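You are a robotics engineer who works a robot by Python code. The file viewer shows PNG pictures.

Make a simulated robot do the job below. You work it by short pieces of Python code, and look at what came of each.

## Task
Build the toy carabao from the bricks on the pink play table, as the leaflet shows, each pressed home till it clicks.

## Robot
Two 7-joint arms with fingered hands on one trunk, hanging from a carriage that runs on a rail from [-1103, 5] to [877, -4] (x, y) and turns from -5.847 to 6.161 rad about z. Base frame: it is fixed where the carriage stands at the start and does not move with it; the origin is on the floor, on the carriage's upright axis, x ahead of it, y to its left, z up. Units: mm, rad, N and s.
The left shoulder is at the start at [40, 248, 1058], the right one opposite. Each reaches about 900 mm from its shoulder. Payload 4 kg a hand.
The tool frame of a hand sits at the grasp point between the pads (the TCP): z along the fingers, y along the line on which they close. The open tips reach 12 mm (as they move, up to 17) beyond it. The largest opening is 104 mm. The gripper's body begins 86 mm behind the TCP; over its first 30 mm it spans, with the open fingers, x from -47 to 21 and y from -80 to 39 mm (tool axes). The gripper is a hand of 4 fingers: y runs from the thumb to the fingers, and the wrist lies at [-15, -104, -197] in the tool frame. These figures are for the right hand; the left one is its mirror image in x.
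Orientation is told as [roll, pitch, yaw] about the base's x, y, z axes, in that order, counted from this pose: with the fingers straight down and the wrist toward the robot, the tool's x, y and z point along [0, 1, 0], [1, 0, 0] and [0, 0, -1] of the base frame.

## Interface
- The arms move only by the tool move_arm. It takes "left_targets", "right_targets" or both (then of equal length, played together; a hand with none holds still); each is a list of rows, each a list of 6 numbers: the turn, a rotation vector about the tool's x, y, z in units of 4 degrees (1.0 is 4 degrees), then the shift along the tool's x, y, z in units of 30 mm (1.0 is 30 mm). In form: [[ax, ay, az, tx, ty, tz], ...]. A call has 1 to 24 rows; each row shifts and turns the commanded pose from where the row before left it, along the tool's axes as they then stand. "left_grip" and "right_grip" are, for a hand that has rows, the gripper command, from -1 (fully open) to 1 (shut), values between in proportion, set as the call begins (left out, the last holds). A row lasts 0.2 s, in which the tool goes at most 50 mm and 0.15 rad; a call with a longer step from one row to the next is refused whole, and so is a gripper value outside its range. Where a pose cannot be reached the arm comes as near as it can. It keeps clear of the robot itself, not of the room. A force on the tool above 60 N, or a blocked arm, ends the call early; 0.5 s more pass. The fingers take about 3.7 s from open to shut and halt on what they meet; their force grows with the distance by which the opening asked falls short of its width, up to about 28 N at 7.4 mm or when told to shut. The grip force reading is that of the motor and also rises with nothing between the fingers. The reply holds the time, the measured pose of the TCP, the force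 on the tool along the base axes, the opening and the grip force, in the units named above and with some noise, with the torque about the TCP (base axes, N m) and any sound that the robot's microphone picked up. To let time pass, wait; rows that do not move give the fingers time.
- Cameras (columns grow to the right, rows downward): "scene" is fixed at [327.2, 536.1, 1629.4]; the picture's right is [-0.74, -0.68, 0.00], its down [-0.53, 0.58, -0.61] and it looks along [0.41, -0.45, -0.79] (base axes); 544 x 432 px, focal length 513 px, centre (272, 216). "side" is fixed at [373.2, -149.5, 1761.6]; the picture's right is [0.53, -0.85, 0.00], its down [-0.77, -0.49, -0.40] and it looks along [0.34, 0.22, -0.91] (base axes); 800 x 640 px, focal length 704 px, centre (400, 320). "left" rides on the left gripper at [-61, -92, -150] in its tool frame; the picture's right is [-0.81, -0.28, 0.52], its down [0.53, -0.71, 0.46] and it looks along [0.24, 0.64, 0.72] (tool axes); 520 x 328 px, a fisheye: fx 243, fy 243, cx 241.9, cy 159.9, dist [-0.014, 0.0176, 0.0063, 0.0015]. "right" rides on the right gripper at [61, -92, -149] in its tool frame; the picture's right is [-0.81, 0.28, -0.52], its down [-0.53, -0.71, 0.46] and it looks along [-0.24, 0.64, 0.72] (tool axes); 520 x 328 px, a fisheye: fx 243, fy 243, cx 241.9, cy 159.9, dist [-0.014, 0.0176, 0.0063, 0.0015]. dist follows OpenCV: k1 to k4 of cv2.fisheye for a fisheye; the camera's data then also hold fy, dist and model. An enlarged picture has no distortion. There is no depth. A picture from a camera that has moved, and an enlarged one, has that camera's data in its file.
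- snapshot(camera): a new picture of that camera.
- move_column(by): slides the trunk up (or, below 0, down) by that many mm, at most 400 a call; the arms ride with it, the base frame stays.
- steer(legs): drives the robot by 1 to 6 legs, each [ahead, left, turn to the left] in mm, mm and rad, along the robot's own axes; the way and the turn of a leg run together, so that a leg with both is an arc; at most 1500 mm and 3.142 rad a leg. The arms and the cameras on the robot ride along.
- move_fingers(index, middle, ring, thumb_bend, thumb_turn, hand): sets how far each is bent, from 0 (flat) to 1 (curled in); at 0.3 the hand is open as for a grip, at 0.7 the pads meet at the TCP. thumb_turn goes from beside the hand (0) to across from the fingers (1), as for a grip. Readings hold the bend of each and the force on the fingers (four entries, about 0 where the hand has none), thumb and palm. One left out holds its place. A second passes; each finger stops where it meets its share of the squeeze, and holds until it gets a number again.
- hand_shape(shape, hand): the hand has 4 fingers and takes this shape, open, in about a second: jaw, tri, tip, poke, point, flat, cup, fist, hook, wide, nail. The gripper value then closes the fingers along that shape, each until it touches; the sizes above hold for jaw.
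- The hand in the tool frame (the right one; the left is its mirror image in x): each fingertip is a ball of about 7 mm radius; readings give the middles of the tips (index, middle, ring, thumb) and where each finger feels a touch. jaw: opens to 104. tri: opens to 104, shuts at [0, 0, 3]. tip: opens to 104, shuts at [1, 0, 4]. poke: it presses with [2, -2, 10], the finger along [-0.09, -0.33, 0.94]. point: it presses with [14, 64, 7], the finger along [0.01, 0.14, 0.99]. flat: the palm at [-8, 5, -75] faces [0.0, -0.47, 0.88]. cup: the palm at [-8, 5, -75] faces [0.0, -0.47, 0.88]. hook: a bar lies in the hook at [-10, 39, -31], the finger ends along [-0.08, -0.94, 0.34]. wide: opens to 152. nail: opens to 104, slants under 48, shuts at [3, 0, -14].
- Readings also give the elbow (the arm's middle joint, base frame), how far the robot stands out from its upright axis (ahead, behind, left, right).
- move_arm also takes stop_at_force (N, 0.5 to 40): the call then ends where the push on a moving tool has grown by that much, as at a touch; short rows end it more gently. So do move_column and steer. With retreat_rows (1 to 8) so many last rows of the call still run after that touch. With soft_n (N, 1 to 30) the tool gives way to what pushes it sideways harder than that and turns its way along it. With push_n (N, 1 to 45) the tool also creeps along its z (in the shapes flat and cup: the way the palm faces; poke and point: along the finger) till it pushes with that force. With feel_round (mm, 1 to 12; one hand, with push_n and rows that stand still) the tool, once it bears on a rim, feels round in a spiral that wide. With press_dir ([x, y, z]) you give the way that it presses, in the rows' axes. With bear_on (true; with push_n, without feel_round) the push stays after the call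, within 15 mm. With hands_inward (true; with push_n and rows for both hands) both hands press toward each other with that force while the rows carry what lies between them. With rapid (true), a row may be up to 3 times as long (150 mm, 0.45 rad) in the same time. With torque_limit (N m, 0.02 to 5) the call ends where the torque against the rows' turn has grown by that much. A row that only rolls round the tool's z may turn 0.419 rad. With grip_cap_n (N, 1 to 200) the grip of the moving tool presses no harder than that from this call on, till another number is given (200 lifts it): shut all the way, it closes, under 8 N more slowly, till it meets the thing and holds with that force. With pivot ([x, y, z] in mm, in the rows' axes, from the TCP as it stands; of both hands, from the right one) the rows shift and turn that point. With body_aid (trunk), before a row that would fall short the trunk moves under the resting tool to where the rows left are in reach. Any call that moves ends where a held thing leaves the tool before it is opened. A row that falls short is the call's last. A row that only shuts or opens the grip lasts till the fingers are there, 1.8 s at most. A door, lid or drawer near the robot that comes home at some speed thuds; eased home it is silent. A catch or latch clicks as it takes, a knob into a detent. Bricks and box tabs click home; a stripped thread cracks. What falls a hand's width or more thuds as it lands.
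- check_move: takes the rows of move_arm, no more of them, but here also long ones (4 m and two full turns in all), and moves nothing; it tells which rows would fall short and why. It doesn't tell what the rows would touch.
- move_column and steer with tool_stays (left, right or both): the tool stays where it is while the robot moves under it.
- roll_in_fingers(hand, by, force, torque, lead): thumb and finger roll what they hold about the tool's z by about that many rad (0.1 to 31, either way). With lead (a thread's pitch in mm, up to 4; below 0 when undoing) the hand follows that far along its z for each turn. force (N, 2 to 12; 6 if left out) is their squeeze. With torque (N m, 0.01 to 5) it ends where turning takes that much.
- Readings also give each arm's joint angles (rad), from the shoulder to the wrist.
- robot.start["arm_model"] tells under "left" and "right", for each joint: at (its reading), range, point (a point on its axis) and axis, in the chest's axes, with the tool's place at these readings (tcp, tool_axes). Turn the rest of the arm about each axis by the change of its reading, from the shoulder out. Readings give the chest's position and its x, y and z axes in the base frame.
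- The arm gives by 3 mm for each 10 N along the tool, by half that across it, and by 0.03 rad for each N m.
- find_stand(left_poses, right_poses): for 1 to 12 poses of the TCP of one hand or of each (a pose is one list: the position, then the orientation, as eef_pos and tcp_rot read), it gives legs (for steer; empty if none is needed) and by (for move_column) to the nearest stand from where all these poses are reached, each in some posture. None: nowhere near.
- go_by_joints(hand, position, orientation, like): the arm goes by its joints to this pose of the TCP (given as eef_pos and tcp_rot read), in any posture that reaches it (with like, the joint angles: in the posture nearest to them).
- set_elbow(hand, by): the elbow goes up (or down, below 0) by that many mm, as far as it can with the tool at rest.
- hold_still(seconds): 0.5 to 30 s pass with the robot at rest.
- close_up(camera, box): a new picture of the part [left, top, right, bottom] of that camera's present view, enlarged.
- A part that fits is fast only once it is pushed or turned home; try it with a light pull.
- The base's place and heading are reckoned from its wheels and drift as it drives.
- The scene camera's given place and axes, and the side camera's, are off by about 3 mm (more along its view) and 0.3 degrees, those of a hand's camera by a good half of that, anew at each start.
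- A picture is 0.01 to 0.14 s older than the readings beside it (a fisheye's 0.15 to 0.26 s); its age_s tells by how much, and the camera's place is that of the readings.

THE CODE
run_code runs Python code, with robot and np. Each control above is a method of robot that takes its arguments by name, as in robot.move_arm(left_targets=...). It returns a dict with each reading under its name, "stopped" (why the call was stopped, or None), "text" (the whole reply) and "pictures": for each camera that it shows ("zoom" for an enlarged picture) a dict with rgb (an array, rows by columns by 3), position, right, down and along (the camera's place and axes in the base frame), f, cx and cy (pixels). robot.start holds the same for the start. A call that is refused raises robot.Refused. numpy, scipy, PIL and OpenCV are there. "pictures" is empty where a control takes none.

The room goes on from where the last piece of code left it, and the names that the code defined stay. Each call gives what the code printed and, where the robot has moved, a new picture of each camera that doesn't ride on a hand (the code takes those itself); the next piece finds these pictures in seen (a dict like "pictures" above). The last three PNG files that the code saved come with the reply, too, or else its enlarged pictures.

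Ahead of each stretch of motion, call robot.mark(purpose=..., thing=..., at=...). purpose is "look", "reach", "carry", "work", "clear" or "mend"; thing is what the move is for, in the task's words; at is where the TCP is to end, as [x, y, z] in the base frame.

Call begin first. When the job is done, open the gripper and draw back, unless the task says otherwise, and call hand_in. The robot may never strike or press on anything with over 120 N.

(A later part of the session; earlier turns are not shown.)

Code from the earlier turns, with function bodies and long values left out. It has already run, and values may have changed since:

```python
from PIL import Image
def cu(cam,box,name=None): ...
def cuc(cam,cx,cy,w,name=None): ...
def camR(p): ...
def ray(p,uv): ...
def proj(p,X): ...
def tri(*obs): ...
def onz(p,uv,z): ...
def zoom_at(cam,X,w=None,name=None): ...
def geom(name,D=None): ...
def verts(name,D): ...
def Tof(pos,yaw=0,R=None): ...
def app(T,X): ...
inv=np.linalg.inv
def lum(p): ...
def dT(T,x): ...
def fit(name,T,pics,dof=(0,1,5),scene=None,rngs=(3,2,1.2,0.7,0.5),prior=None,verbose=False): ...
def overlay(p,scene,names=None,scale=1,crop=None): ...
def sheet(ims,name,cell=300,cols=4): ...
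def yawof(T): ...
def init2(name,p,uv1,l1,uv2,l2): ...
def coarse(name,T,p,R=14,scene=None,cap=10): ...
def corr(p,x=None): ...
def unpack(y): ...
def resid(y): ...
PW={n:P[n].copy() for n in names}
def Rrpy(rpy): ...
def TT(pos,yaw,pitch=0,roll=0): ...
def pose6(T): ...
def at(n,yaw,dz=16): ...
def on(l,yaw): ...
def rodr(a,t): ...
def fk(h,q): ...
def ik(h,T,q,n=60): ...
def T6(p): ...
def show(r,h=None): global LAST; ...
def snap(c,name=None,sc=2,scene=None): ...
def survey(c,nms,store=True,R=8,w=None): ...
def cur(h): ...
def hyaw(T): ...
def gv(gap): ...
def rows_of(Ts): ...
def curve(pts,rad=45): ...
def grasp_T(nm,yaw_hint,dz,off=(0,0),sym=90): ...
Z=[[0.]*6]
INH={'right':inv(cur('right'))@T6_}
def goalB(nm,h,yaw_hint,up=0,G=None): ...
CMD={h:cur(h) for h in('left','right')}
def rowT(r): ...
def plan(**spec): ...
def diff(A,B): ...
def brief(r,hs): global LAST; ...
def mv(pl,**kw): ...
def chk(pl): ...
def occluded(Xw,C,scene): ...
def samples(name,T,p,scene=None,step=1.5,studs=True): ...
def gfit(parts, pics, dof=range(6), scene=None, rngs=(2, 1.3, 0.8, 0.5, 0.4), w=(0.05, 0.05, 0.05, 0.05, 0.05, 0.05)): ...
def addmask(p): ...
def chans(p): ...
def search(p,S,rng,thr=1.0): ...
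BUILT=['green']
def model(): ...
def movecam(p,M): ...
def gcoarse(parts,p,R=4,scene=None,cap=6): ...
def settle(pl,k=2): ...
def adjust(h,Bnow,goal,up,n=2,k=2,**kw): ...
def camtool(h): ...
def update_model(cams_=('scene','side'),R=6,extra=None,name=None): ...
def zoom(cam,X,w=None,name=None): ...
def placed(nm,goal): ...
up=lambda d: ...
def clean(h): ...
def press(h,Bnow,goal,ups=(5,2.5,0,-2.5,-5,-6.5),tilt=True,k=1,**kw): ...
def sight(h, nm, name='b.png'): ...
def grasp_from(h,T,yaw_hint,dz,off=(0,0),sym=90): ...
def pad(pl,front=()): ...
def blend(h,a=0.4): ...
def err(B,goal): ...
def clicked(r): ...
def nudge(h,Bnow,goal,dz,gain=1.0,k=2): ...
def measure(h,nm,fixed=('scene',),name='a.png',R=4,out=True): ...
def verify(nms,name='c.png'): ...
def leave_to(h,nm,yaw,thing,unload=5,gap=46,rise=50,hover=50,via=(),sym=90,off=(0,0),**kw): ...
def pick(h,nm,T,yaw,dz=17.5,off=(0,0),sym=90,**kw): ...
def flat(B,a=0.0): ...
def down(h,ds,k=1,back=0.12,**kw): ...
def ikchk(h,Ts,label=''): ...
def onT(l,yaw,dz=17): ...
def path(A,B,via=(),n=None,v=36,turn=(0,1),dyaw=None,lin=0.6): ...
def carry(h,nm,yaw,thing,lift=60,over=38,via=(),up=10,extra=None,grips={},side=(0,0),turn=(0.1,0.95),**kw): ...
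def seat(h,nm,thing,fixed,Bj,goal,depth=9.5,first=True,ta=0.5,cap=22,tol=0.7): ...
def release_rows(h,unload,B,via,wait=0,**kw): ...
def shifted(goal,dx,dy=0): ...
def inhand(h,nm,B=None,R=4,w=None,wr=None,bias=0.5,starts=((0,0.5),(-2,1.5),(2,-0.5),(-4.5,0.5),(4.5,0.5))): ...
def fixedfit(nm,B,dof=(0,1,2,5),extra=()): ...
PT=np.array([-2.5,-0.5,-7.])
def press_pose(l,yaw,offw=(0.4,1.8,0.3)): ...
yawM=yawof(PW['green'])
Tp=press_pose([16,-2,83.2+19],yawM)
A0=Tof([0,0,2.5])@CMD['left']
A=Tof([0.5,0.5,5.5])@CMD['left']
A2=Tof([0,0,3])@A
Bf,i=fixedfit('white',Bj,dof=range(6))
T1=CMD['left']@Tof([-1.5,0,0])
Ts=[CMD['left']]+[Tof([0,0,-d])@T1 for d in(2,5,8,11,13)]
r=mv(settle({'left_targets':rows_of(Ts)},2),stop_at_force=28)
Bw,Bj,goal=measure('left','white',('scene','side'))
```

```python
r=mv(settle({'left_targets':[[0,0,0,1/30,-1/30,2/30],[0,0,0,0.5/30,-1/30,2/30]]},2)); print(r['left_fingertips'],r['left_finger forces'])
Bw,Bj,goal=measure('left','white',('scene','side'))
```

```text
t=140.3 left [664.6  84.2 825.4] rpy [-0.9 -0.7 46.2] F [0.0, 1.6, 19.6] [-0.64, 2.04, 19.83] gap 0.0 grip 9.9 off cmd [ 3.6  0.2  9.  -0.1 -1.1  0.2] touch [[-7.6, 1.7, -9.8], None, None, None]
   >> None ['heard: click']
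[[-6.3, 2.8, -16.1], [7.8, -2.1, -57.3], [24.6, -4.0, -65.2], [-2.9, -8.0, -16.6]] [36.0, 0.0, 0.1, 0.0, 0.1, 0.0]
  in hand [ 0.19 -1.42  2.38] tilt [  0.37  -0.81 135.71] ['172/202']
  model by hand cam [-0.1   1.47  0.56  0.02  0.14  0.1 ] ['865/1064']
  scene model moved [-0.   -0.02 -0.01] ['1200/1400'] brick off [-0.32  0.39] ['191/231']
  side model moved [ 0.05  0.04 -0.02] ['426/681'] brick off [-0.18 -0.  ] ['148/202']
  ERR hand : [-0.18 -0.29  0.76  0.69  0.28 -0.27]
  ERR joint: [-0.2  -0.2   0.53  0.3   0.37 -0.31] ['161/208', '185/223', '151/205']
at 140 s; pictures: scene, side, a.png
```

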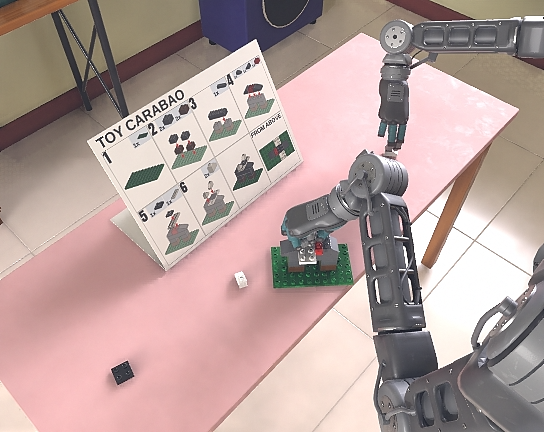

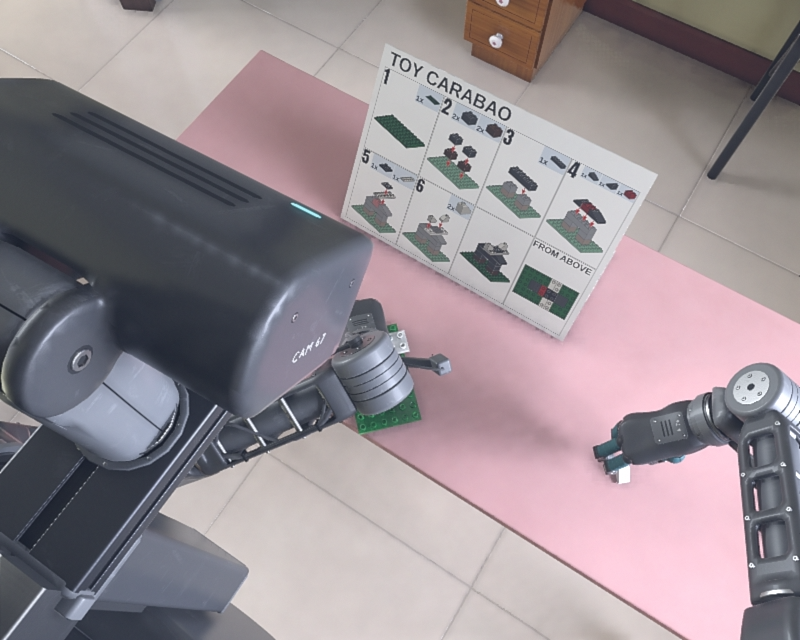

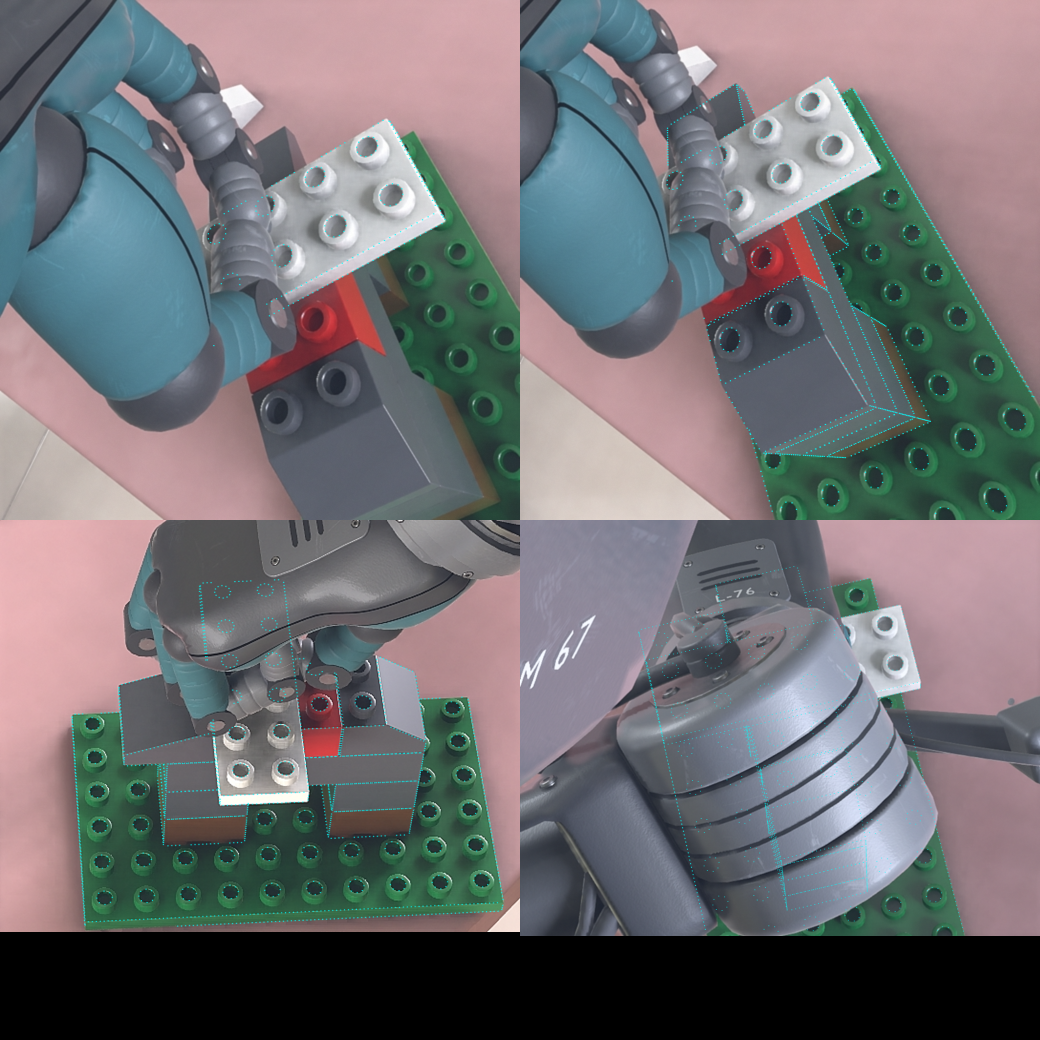

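```python
placed('white',goal)
ikchk('left',[grasp_T('black',73.5,-6)]); ikchk('left',[grasp_T('black',-16,-6)])
robot.mark(purpose='clear',thing='white 2x6 plate',at=(cur('left')[:3,3]+[0,0,12]).tolist())
r=mv({'left_targets':[[0,0,0,-1/30,2/30,-8/30],up(12)]}); blend('left')
TL=grasp_T('black',73.5,22)@Tof([1.5,0.6,0])
pl_=plan(left=dict(B=TL,via=[CMD['left'][:3,3]+[15,70,14],TL[:3,3]+[-5,-20,50]],v=42))
if chk(pl_):
    robot.mark(purpose='reach',thing='black 2x2 plate',at=(TL[:3,3]-[0,0,28]).tolist())
    r=mv(settle(pl_),left_grip=gv(42)); blend('left'); print(r['left_fingertips'],r['left_joint angles'])
    verify(['white'])
    Tg=sight('left','black')
    Image.fromarray(zoom('right',app(PW['green'],[16,0,80]),70)['rgb']).save('a.png')
```

```text
left ['0.60/0.28']
 left ['1.13/0.31']
t=141.2 left [661.5  85.6 835.5] rpy [ 0.  -0.3 46. ] F [-0.1, -0.1, 0.5]  gap 0.0 grip 7.4 off cmd [-1.6  0.8 -0.9  0.2 -0.2 -0.1] touch 
t=144.4 left [752.7 468.6 760.3] rpy [-0.3 -0.2 73.2] F [-0.3, 0.5, 0.4] [0.0, 0.35, -0.33] gap 42.8 grip 0.1 off cmd [ 1.5 -1.  -0.2  0.1 -0.3 -0.3] touch 
[[-2.5, 28.4, -14.3], [7.9, -3.7, -46.8], [25.4, -6.5, -54.7], [-0.9, -29.0, -15.6]] [0.199, 0.344, 0.002, 1.518, -0.272, -1.503, 1.236]
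model moved [-0.12 -0.07 -0.03] ['1522/1873', '1594/1832']
verify white [ 0.02 -0.    0.21  0.72 -0.37 -0.06] ['376/389', '388/402']
sight black [-0.6   2.65 -1.12  0.    0.    0.05] ['147/156']
at 144 s; pictures: scene, side, c.png, b.png, a.png
```

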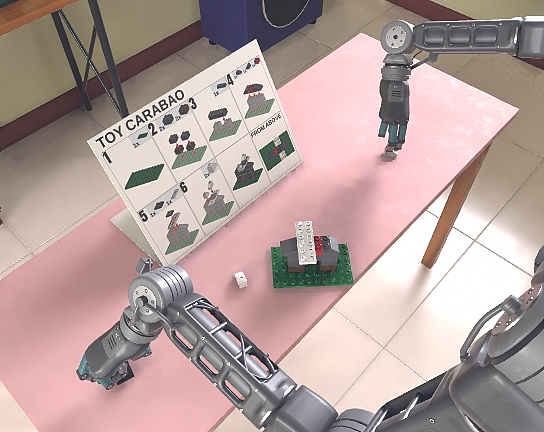

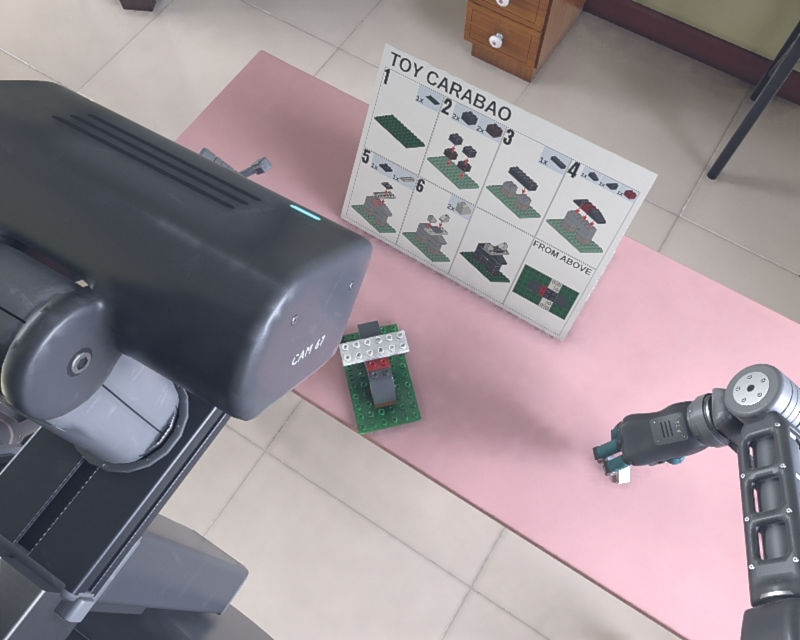

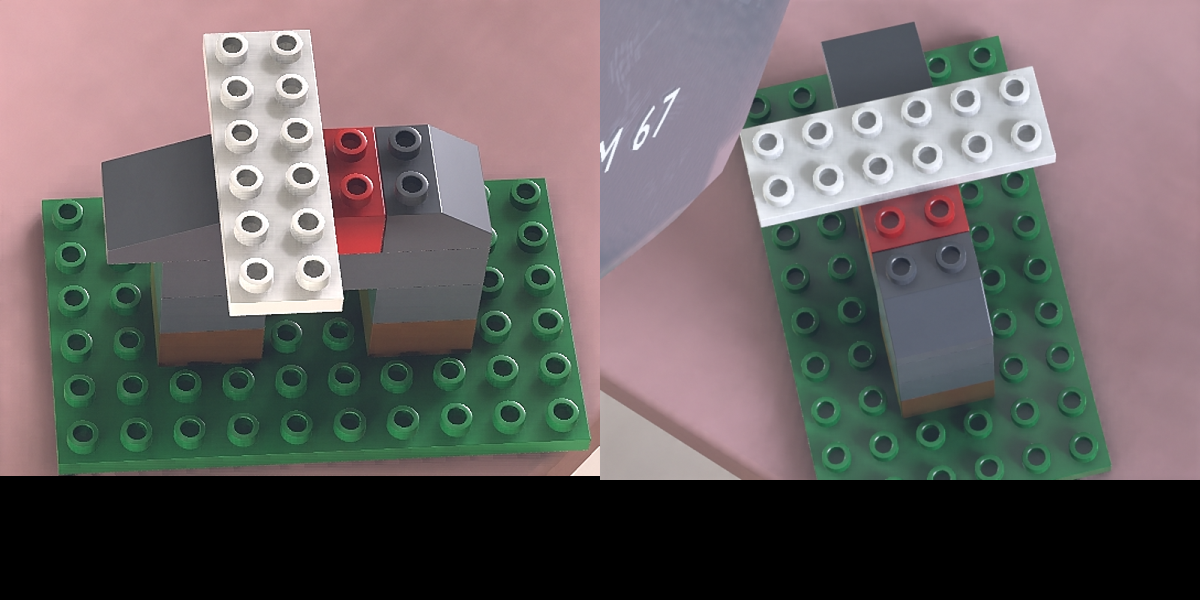

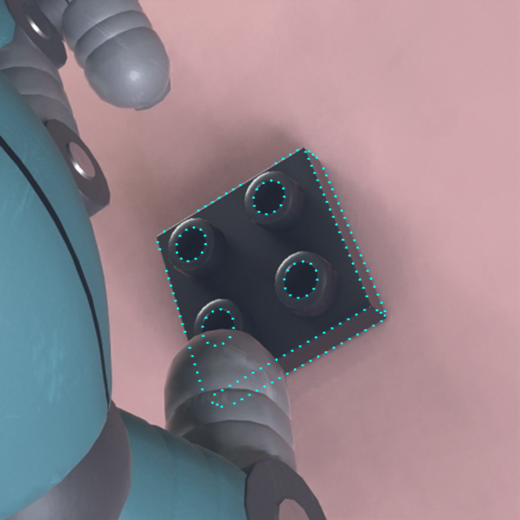

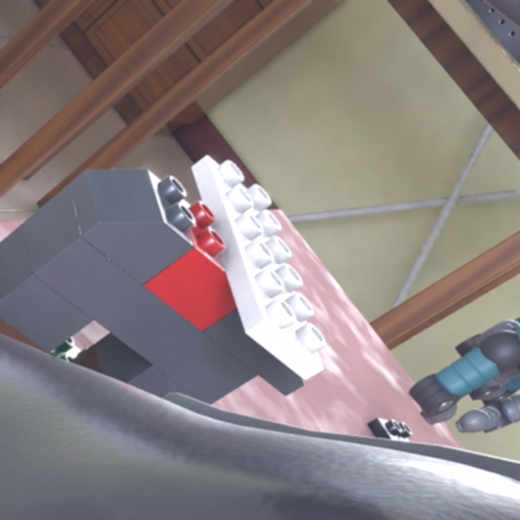

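```python
GL=grasp_from('left',Tg,73.5,-3)@Tof([1.3,0.3,0])
r=mv({'left_targets':rows_of(path(CMD['left'],GL,n=4))})
r=mv({'left_targets':[[0,0,0,0,0,2/30]]+Z*3},push_n=3.5); print(r['left_fingertips'],r['left_finger forces'])
B,pb=inhand('left','black',B=Tg)
if r['left_ft_force'][2]>1.5 and INH['left'][2,3]<-4.5:
    r=mv({'left_targets':Z*5},push_n=3.5,left_grip=1,grip_cap_n=5); print(r['left_fingertips'],r['left_finger forces'])
    B,pb=inhand('left','black',B=B)
    if 24<r['left_finger_gap']<32:
        robot.mark(purpose='carry',thing='black 2x2 plate, onto the white plate',at=app(PW['green'],[16,0,84]).tolist())
        CMD['left']=Tof([0,0,-1.5])@CMD['left']
        r=mv({'left_targets':[up(5),up(8),up(8)]}); print(r['left_fingertips'],r['left_finger forces']); blend('left')
        B,pb=inhand('left','black')
Image.fromarray(overlay(pb,{'black':B})).save('a.png')
```

```text
t=145.6 left [750.4 472.7 734.9] rpy [-0.3 -0.3 73.2] F [0.7, -0.4, 0.0]  gap 42.8 grip 0.1 off cmd [ 0.7  0.2  0.4  0.2 -0.4 -0.4] touch 
t=146.6 left [749.6 473.2 732.6] rpy [-0.5 -0.3 73.1] F [-2.2, -1.1, 4.7] [-1.21, -0.61, 4.8] gap 42.8 grip 0.1 off cmd [-0.1  0.7  0.1  0.1 -0.5 -0.4] touch [[-5.4, 24.3, -7.1], None, None, [3.1, -23.1, -7.6]]
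[[-1.2, 28.1, -14.4], [7.9, -3.7, -46.8], [25.4, -6.5, -54.7], [-0.9, -29.0, -15.6]] [2.8, 0.0, 0.0, 0.0, 1.6, 0.0]
  in hand [-1.56 -2.82 -5.92] tilt [ 0.17  0.28 73.7 ] ['143/145']
t=148.8 left [749.8 473.7 732. ] rpy [-0.5 -0.2 73.1] F [0.2, -1.8, 3.3] [-0.64, -1.23, 4.12] gap 27.5 grip 5.0 off cmd [ 0.2  0.5 -0.6 -0.1  0.  -0. ] touch [[-0.7, 14.8, -10.6], None, None, [0.1, -17.9, -9.6]]
[[-2.6, 20.3, -13.6], [8.0, -3.2, -56.5], [24.4, -5.6, -63.4], [-1.9, -21.8, -14.6]] [5.3, 0.0, 0.0, 0.1, 6.7, 0.0]
  in hand [-1.54 -0.17 -6.11] tilt [ 0.3   0.11 72.73] ['132/138']
t=149.8 left [749.3 472.5 752.2] rpy [-0.3 -0.3 73.1] F [-0.1, 0.0, -0.1]  gap 27.0 grip 5.2 off cmd [-0.3 -1.2  0.7  0.1  0.1  0. ] touch [[0.7, 15.0, -10.2], None, None, [1.2, -17.0, -6.5]]
[[-2.6, 20.3, -13.6], [8.3, -3.4, -57.0], [24.5, -4.8, -64.8], [-2.5, -22.3, -14.7]] [4.1, 0.0, 0.0, 0.1, 4.0, 0.0]
  in hand [-1.24 -0.02 -3.87] tilt [ 4.7  -4.91 72.75] ['143/147']
at 150 s; pictures: scene, side, a.png
```

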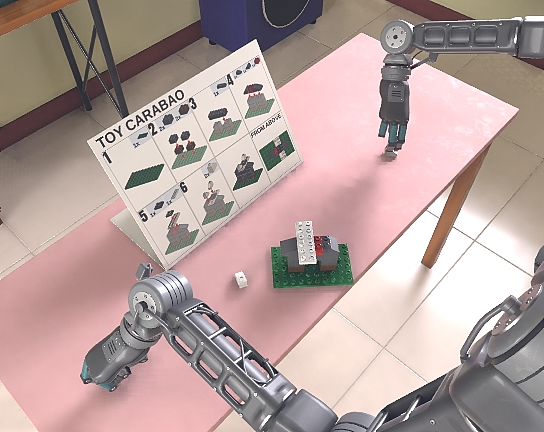

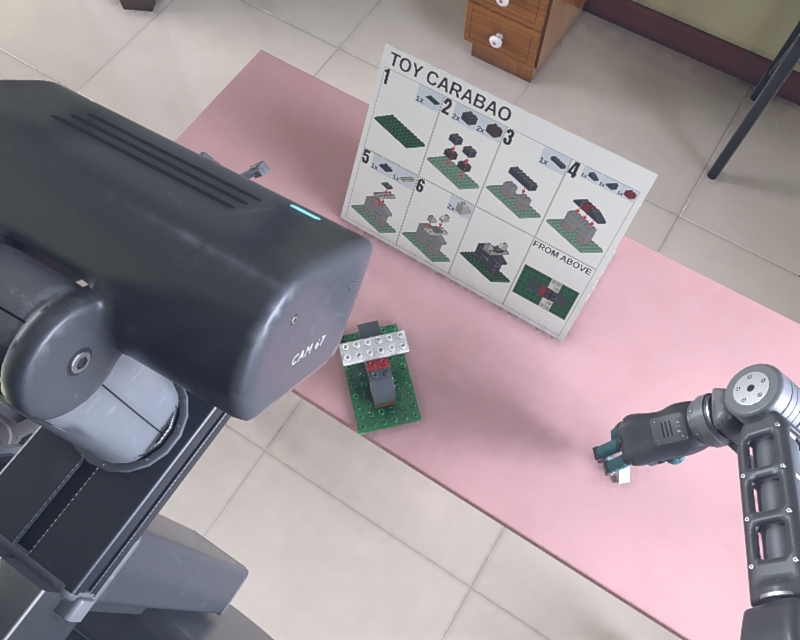

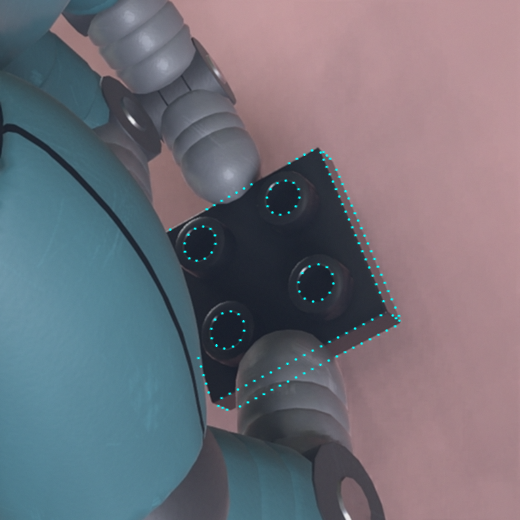

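```python
Bt=goalB('black','left',46,11)@inv(INH['left']); Bt[:3,3]+=[0.4,1.8,0.3]
pl_=plan(left=dict(B=Bt,via=[[705,330,770],[678,215,862],Bt[:3,3]+[0,5,30]],v=44,turn=(0,0.95))); print(len(pl_['left_targets']),pose6(Bt))
if chk(pl_):
    r=mv(settle(pl_)); blend('left'); print(r['left_fingertips'],r['left_finger forces'])
    Bw,Bj,goal=measure('left','black',('scene',))
```

```text
14 [662.8001307576299, 84.28495070278768, 835.456043307394, -0.0877045730043009, 0.0808564622210437, 0.7997000166913769]
t=153.0 left [665.8  82.7 836.7] rpy [-4.9  4.9 46.2] F [0.2, -0.6, -0.7] [0.18, 0.17, -0.11] gap 27.3 grip 5.1 off cmd [ 3.  -1.6  1.2 -0.1  0.3  0.4] touch [[1.3, 14.8, -8.5], None, None, [2.3, -17.9, -7.0]]
[[-2.6, 20.3, -13.6], [8.3, -3.4, -57.0], [24.5, -4.8, -64.8], [-0.3, -21.9, -14.5]] [5.0, 0.1, 0.0, 0.0, 5.3, 0.0]
  in hand [-0.91  0.14 -4.1 ] tilt [ 1.06  1.13 45.01] ['130/140']
  model by hand cam [-0.65  1.3  -0.11  0.14  0.03  0.04] ['1076/1280']
  scene model moved [-0.02  0.03  0.04] ['1329/1600'] brick off [-0.57 -0.12] ['51/89']
  ERR hand : [ 2.38 -3.12 12.82  0.94  1.21 -0.88]
  ERR joint: [ 2.41 -3.03 12.62  0.98  1.44 -0.79] ['127/143', '46/86']
at 153 s; pictures: scene, side, a.png
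```

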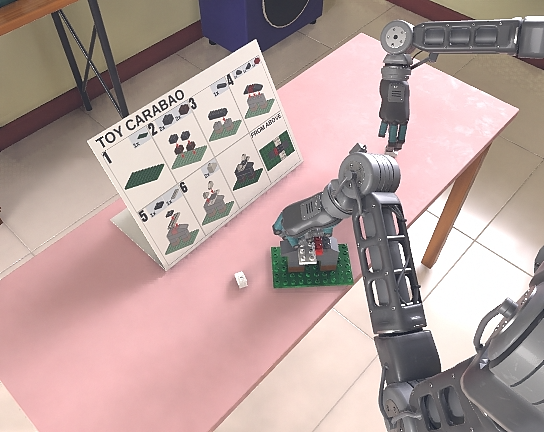

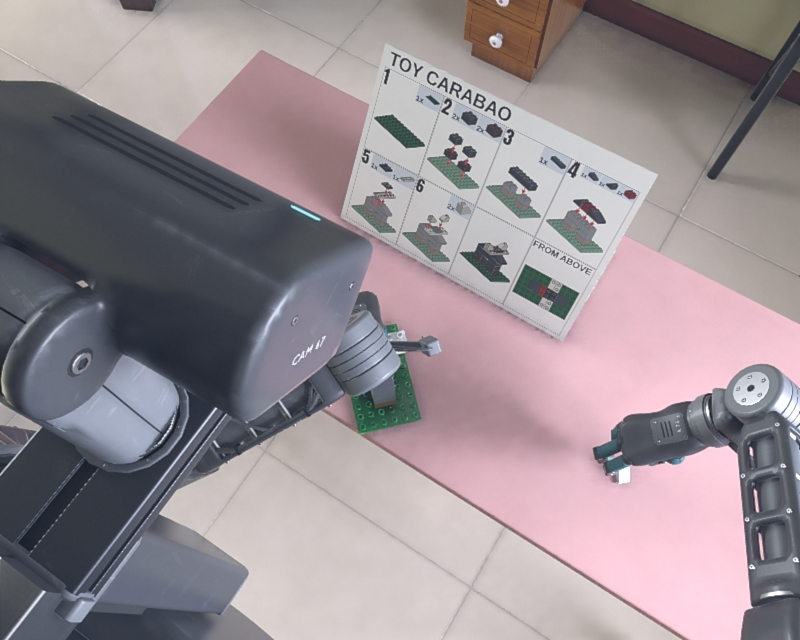

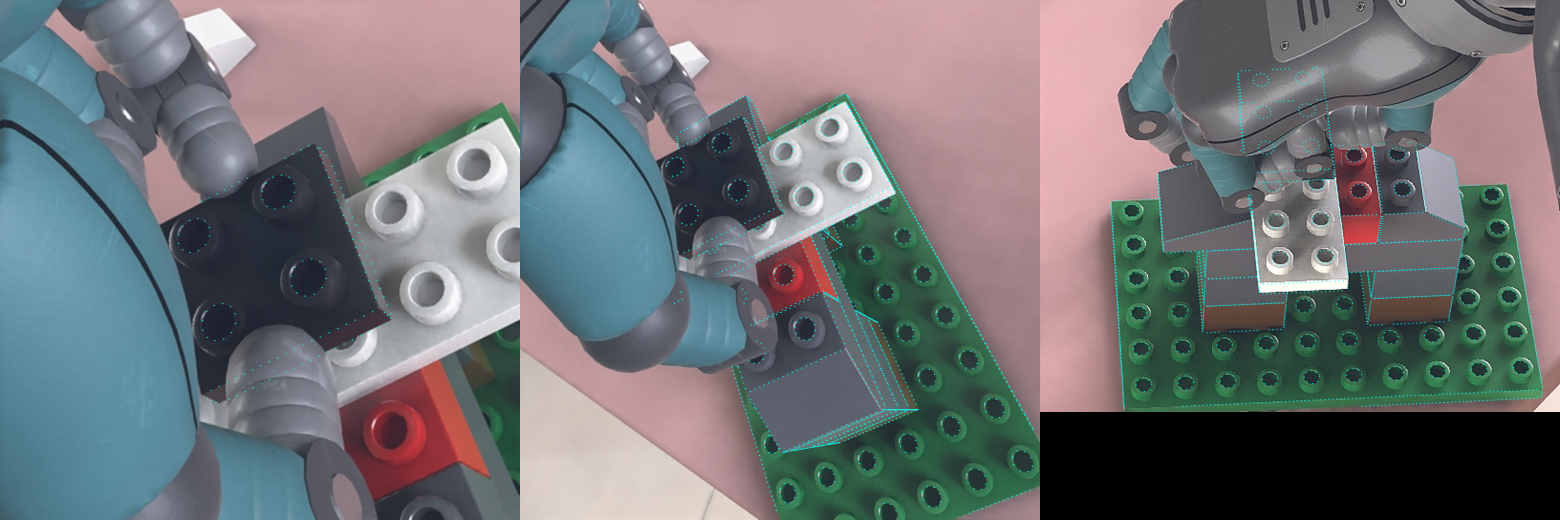

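```python
def aux(nm,B,cam,goal,w=60):
    p=zoom(cam,B[:3,3],w); Md={n:PW[n] for n in BUILT if n!='green'}; best=None
    for dz in(-1,0.5,2):
        for dx in(-1.5,0,1.5):
            M0=Tof([dx+0.8,0.8,dz]); M,x,i=gfit({n:M0@T for n,T in Md.items()},[p],dof=(0,1,2),rngs=(1.5,1,0.6),scene={nm:M0@B},w=(.1,.1,.1,1,1,1)); k=int(i[0].split('/')[0])
            if best is None or k>best[0]: best=(k,M@M0,i)
    p=movecam(p,inv(best[1])); M,x,i=gfit({nm:B},[p],dof=(0,2),scene=Md,rngs=(1.5,1,0.6))
    print('  aux',best[1][:3,3],best[2],'brick off',x[:3],i,'ERR',err(M@B,goal)); Image.fromarray(overlay(p,{**Md,nm:M@B},scale=2)).save('b.png'); return M@B
r=adjust('left',flat(Bj,0.5),goal,6.5,n=2)
Bw,Bj,goal=measure('left','black',('scene',))
Ba=aux('black',Bw,'right',goal)
```

```text
t=153.9 left [661.9  81.8 830.6] rpy [-5.4  4.2 47. ] F [-0.1, 0.7, 0.1] [-0.3, -0.04, 0.63] gap 27.3 grip 5.0 off cmd [ 1.7 -2.2  0.8 -0.1  0.2  0.4] touch [[1.5, 15.0, -9.5], None, None, [2.1, -17.6, -7.9]]
  in hand [-0.89  0.18 -4.04] tilt [ 0.56  0.4  45.78] ['135/144']
  model by hand cam [ 0.53  0.57 -0.2   0.11  0.1  -0.  ] ['1125/1285']
  scene model moved [ 0.    0.01 -0.01] ['1275/1533'] brick off [0.2  0.08] ['54/80']
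  ERR hand : [-1.42  0.46  6.77  0.42  0.41 -0.09]
  ERR joint: [-1.4   0.52  6.73  0.66  0.44 -0.1 ] ['134/145', '49/76']
  aux [2.23 3.13 1.87] ['395/697'] brick off [ 0.47  0.   -0.43] ['108/137'] ERR [-1.1   0.12  6.33  0.42  0.41 -0.09]
at 154 s; pictures: scene, side, a.png, b.png
```

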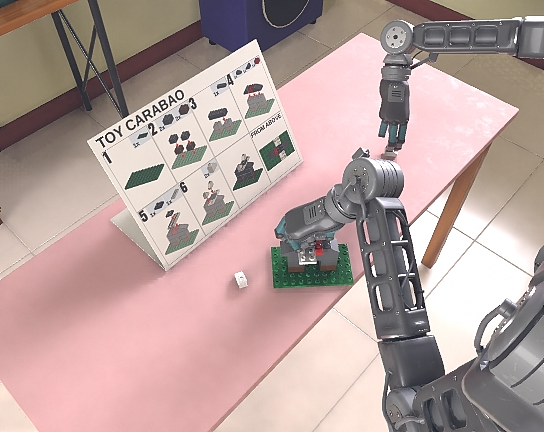

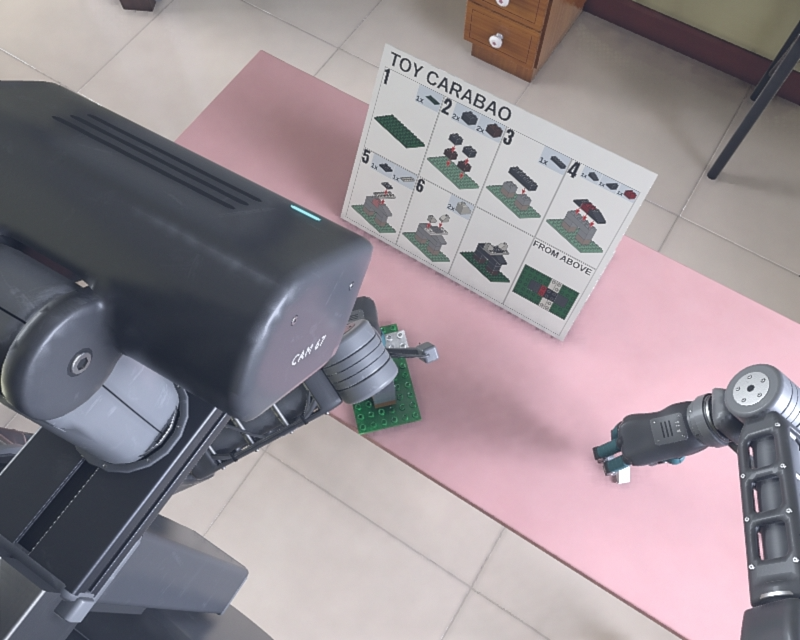

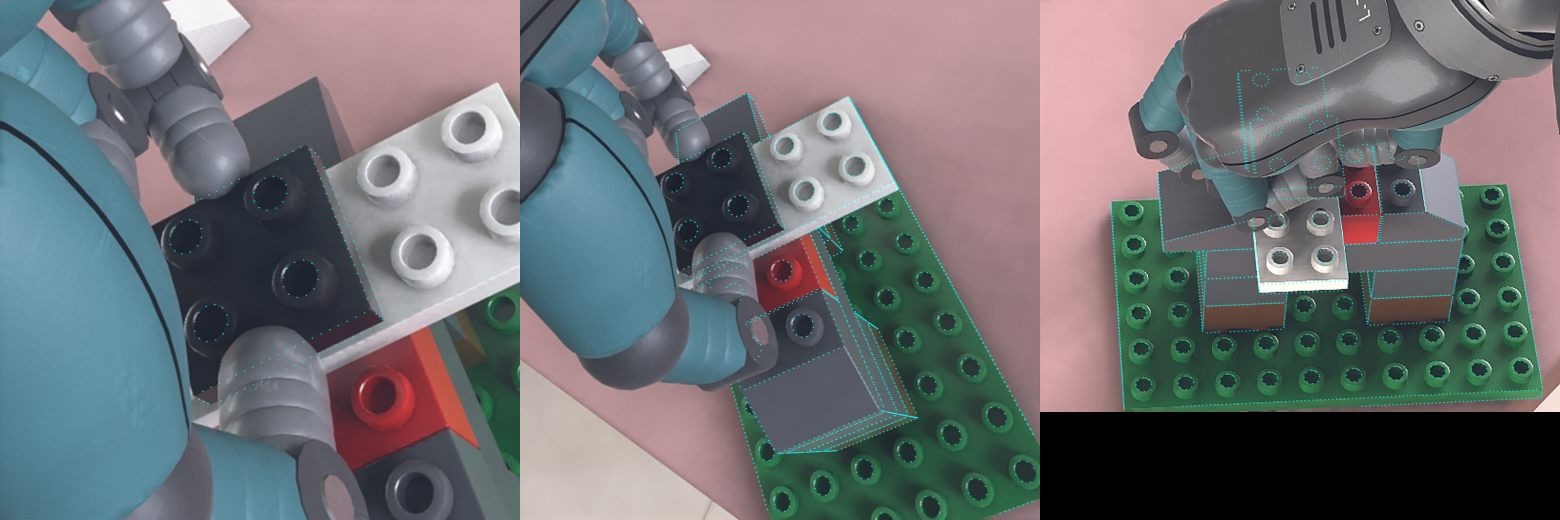

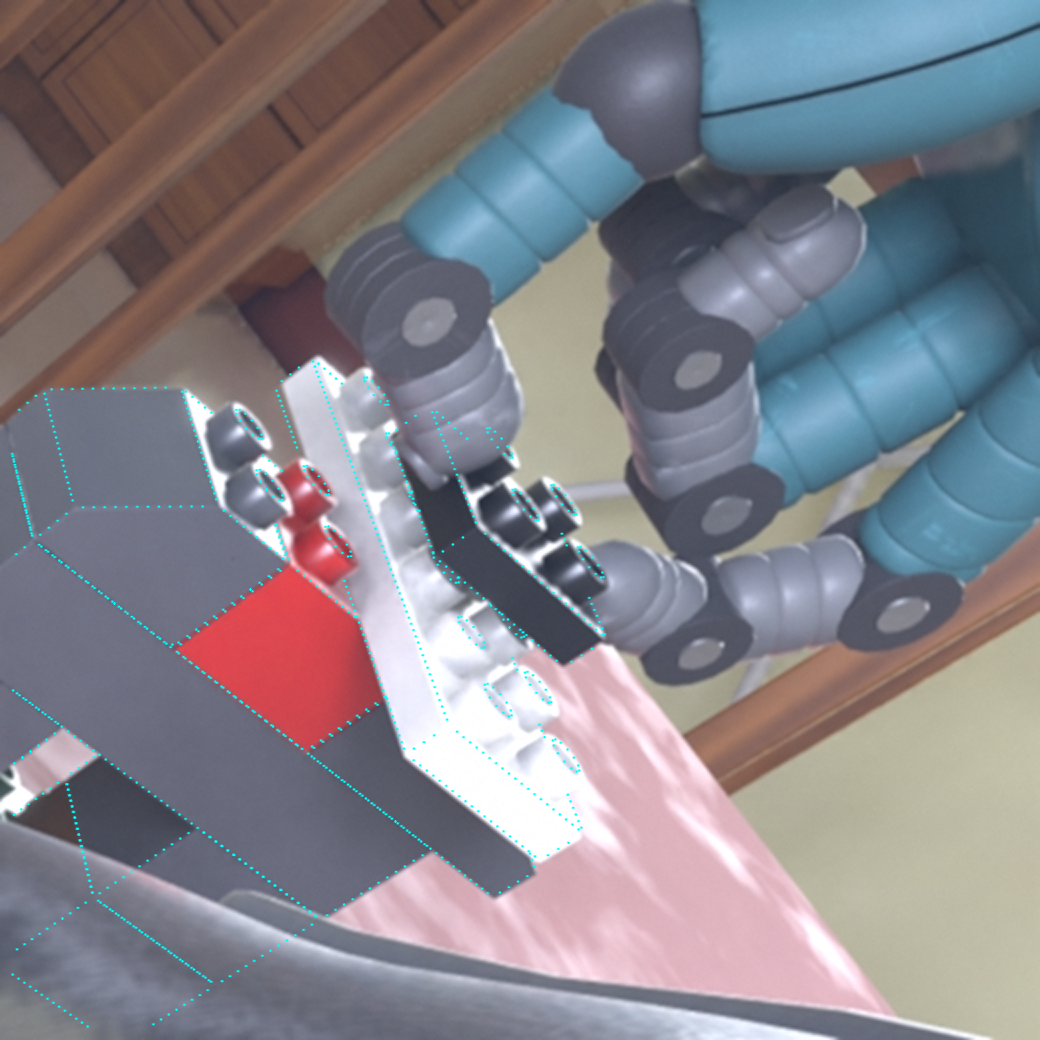

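```python
Bm=flat(Bw); Bm[:3,3]=(Bw[:3,3]+Ba[:3,3])/2
robot.mark(purpose='work',thing='black 2x2 plate',at=(cur('left')[:3,3]-[0,0,6]).tolist())
press('left',Bm,goal,ups=(5.3,3.3,1.5),k=2)
Bw,Bj,goal=measure('left','black',('scene',))
Ba=aux('black',Bw,'right',goal)
```

```text
t=155.0 left [663.5  84.1 828.2] rpy [-5.6  4.2 46.9] F [-0.8, 0.1, 4.2] [-0.79, 0.13, 4.83] gap 27.6 grip 5.0 off cmd [ 2.2 -0.6  3.5 -0.2  0.2  0.3] touch [[0.8, 14.7, -9.4], None, None, [2.5, -15.8, -9.5]]
   fingers [6.1, 0.0, 0.0, 0.1, 7.0, 0.1] torque [0.01, 0.03, 0.0]
  in hand [-0.68  0.5  -5.06] tilt [ 0.85  0.19 45.75] ['126/135']
  model by hand cam [-0.23  1.67  0.6   0.07  0.19 -0.  ] ['1080/1254']
  scene model moved [-0.01  0.01  0.01] ['1269/1538'] brick off [ 0.17 -0.13] ['48/86']
  ERR hand : [ 1.31  0.01  4.57  0.66  0.1  -0.12]
  ERR joint: [ 1.27  0.05  4.53  0.71  0.47 -0.04] ['129/137', '50/83']
  aux [2.24 2.44 2.12] ['409/723'] brick off [ 0.22  0.   -0.22] ['112/136'] ERR [ 1.47 -0.15  4.35  0.66  0.1  -0.12]
at 155 s; pictures: scene, side, a.png, b.png
```

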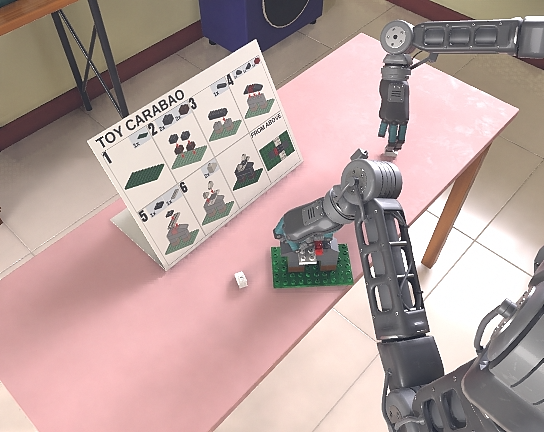

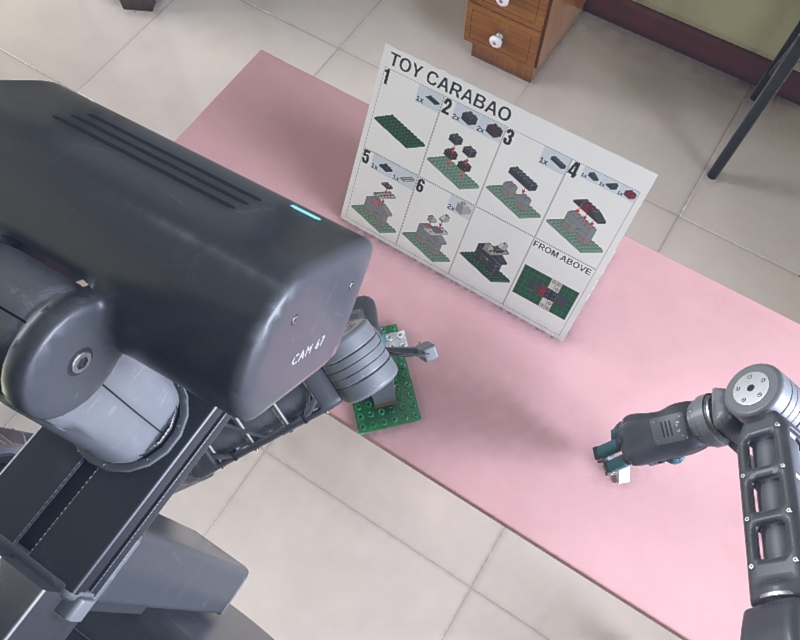

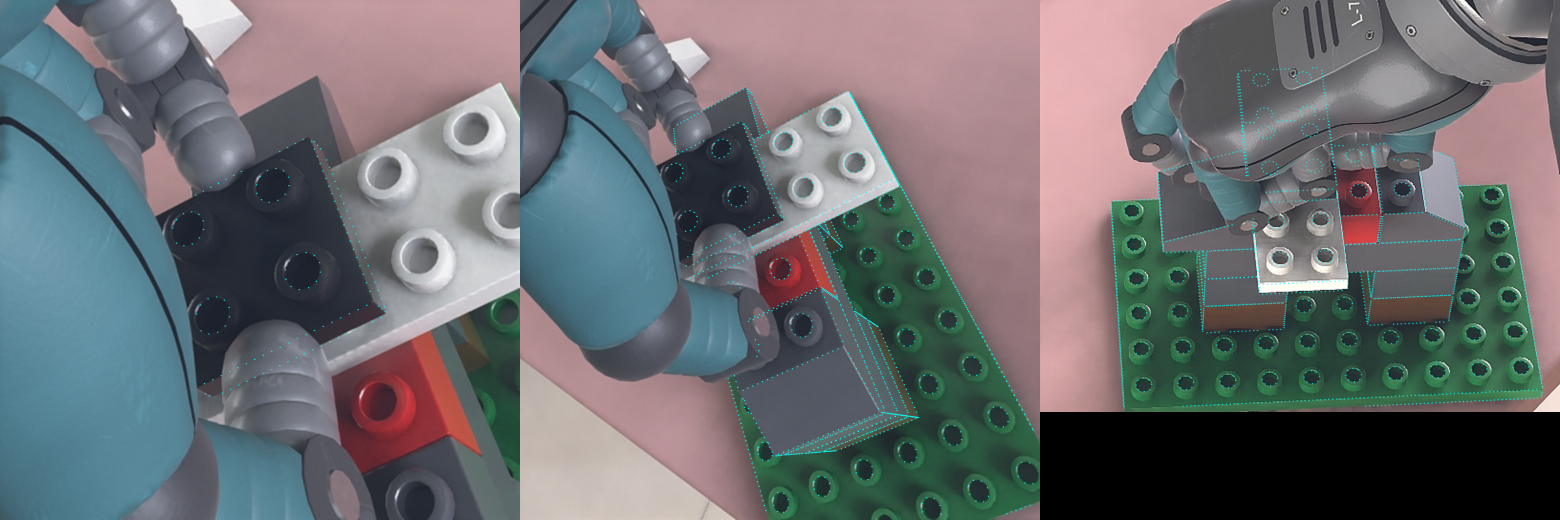

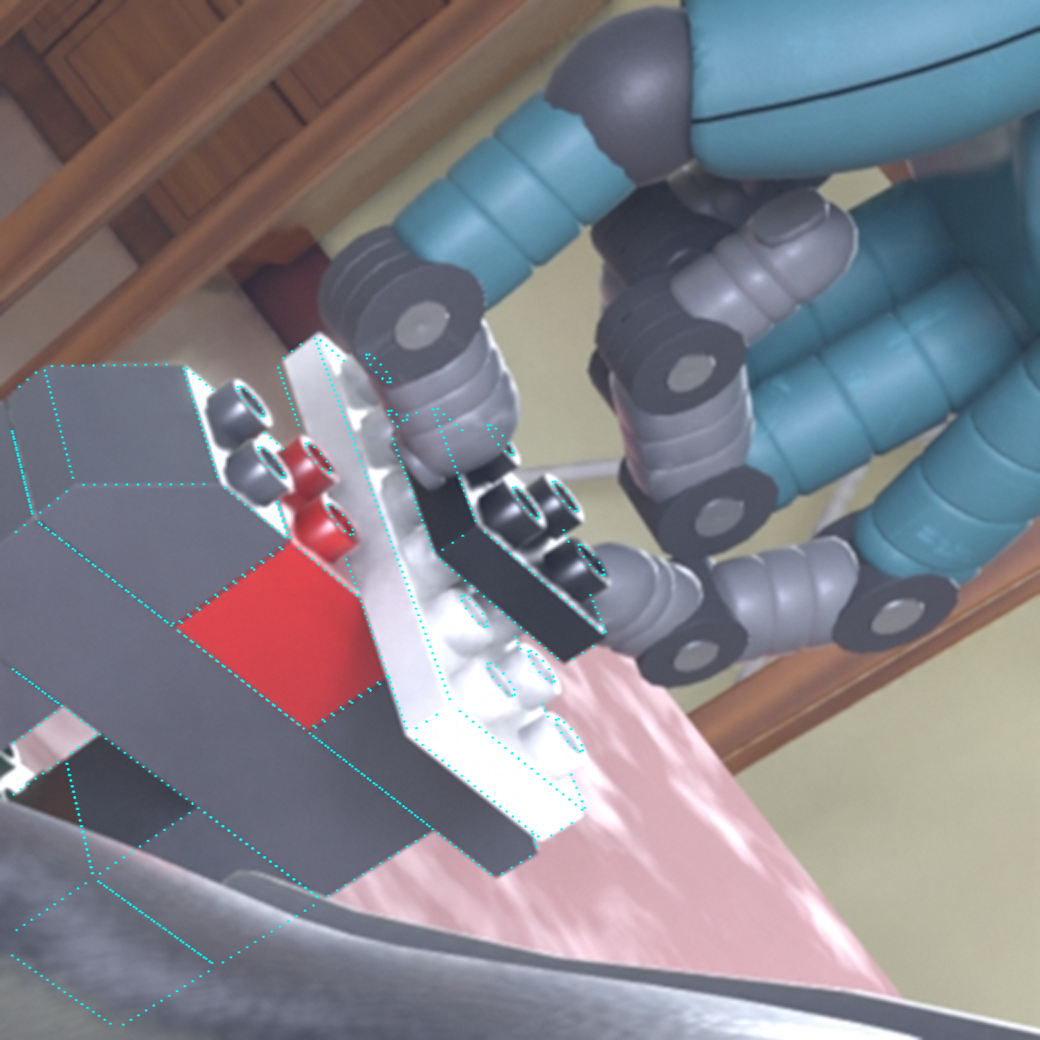

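```python
Bm=flat(Bw); Bm[:3,3]=(Bw[:3,3]+Ba[:3,3])/2
nudge('left',Bm,goal,0.7,gain=0.9)
Bw,Bj,goal=measure('left','black',('scene',))
Ba=aux('black',Bw,'right',goal)
import os; os.remove('b.png')
```

```text
t=155.9 left [663.3  83.9 828.3] rpy [-5.5  4.2 47. ] F [0.6, 0.5, 3.1] [0.49, 0.56, 2.38] gap 27.6 grip 4.7 off cmd [ 2.9  0.1  2.9 -0.2  0.2  0.3] touch [[1.3, 14.6, -10.6], None, None, [0.8, -16.1, -9.0]]
  in hand [-0.75  0.44 -5.15] tilt [ 0.87 -0.01 45.91] ['123/132']
  model by hand cam [-0.2   1.65  0.58  0.08  0.16  0.1 ] ['1035/1245']
  scene model moved [-0. -0.  0.] ['1275/1546'] brick off [0.2  0.19] ['56/87']
  ERR hand : [ 1.01 -0.1   4.79  0.71 -0.06 -0.06]
  ERR joint: [ 1.12 -0.01  4.61  0.91 -0.07 -0.04] ['125/133', '46/84']
  aux [1.95 4.08 1.85] ['424/738'] brick off [ 0.51  0.   -0.35] ['106/135'] ERR [ 1.36 -0.47  4.44  0.71 -0.06 -0.06]
at 156 s; pictures: scene, side, a.png
```

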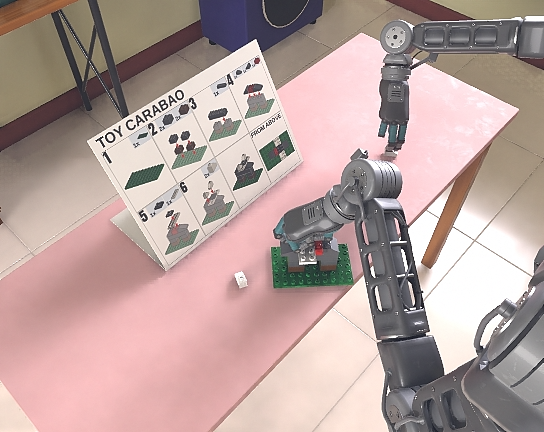

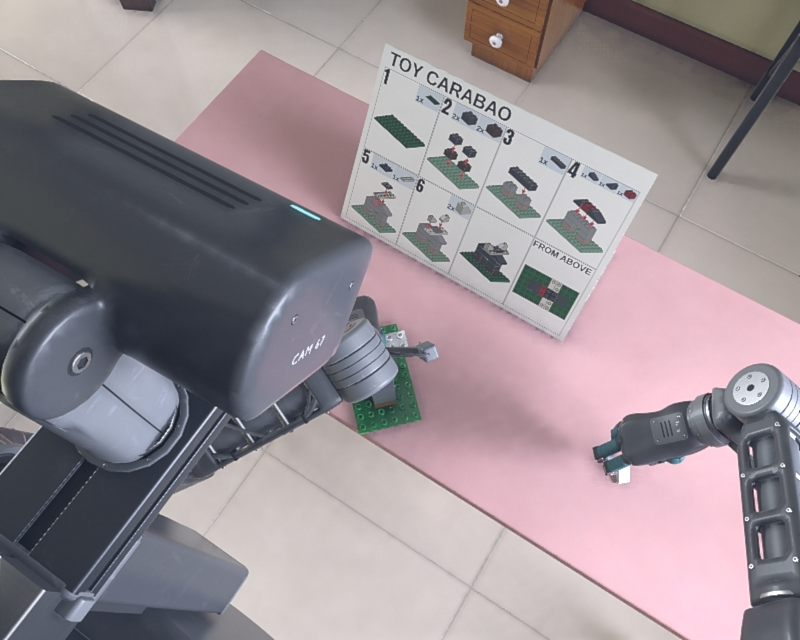

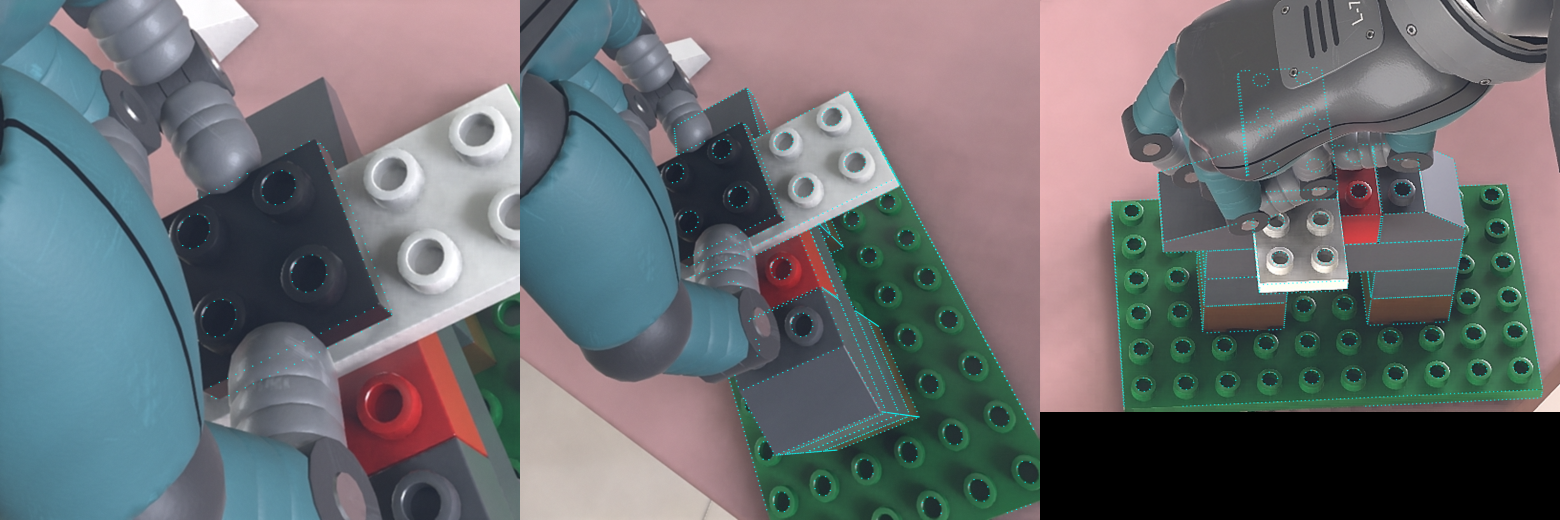

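```python
Bm=flat(Bw); Bm[:3,3]=(Bw[:3,3]+Ba[:3,3])/2
nudge('left',Bm,goal,0,gain=1.2)
Bw,Bj,goal=measure('left','black',('scene',))
Ba=aux('black',Bw,'right',goal); os.remove('b.png')
```

```text
t=156.6 left [661.3  83.4 828.7] rpy [-5.5  4.2 47. ] F [0.8, 0.6, 2.6] [0.9, 0.57, 2.01] gap 26.9 grip 4.9 off cmd [ 2.2  0.3  3.3 -0.2  0.2  0.2] touch [[1.0, 14.6, -9.7], None, None, [0.5, -16.8, -8.8]]
  in hand [-0.54  0.4  -4.39] tilt [ 0.2  -1.31 45.73] ['133/137']
  model by hand cam [-1.45  1.89  0.99  0.07  0.09 -0.03] ['1040/1259']
  scene model moved [-1.66 -0.51 -0.12] ['1242/1522'] brick off [0.22 0.19] ['44/82']
  ERR hand : [-0.07 -0.    3.99  0.08 -1.32 -0.12]
  ERR joint: [-0.11  0.05  3.93  0.16 -0.93  0.01] ['134/144', '51/76']
  aux [2.25 3.   2.17] ['409/759'] brick off [ 0.18  0.   -0.16] ['113/135'] ERR [ 0.05 -0.13  3.82  0.08 -1.32 -0.12]
at 157 s; pictures: scene, side, a.png
```

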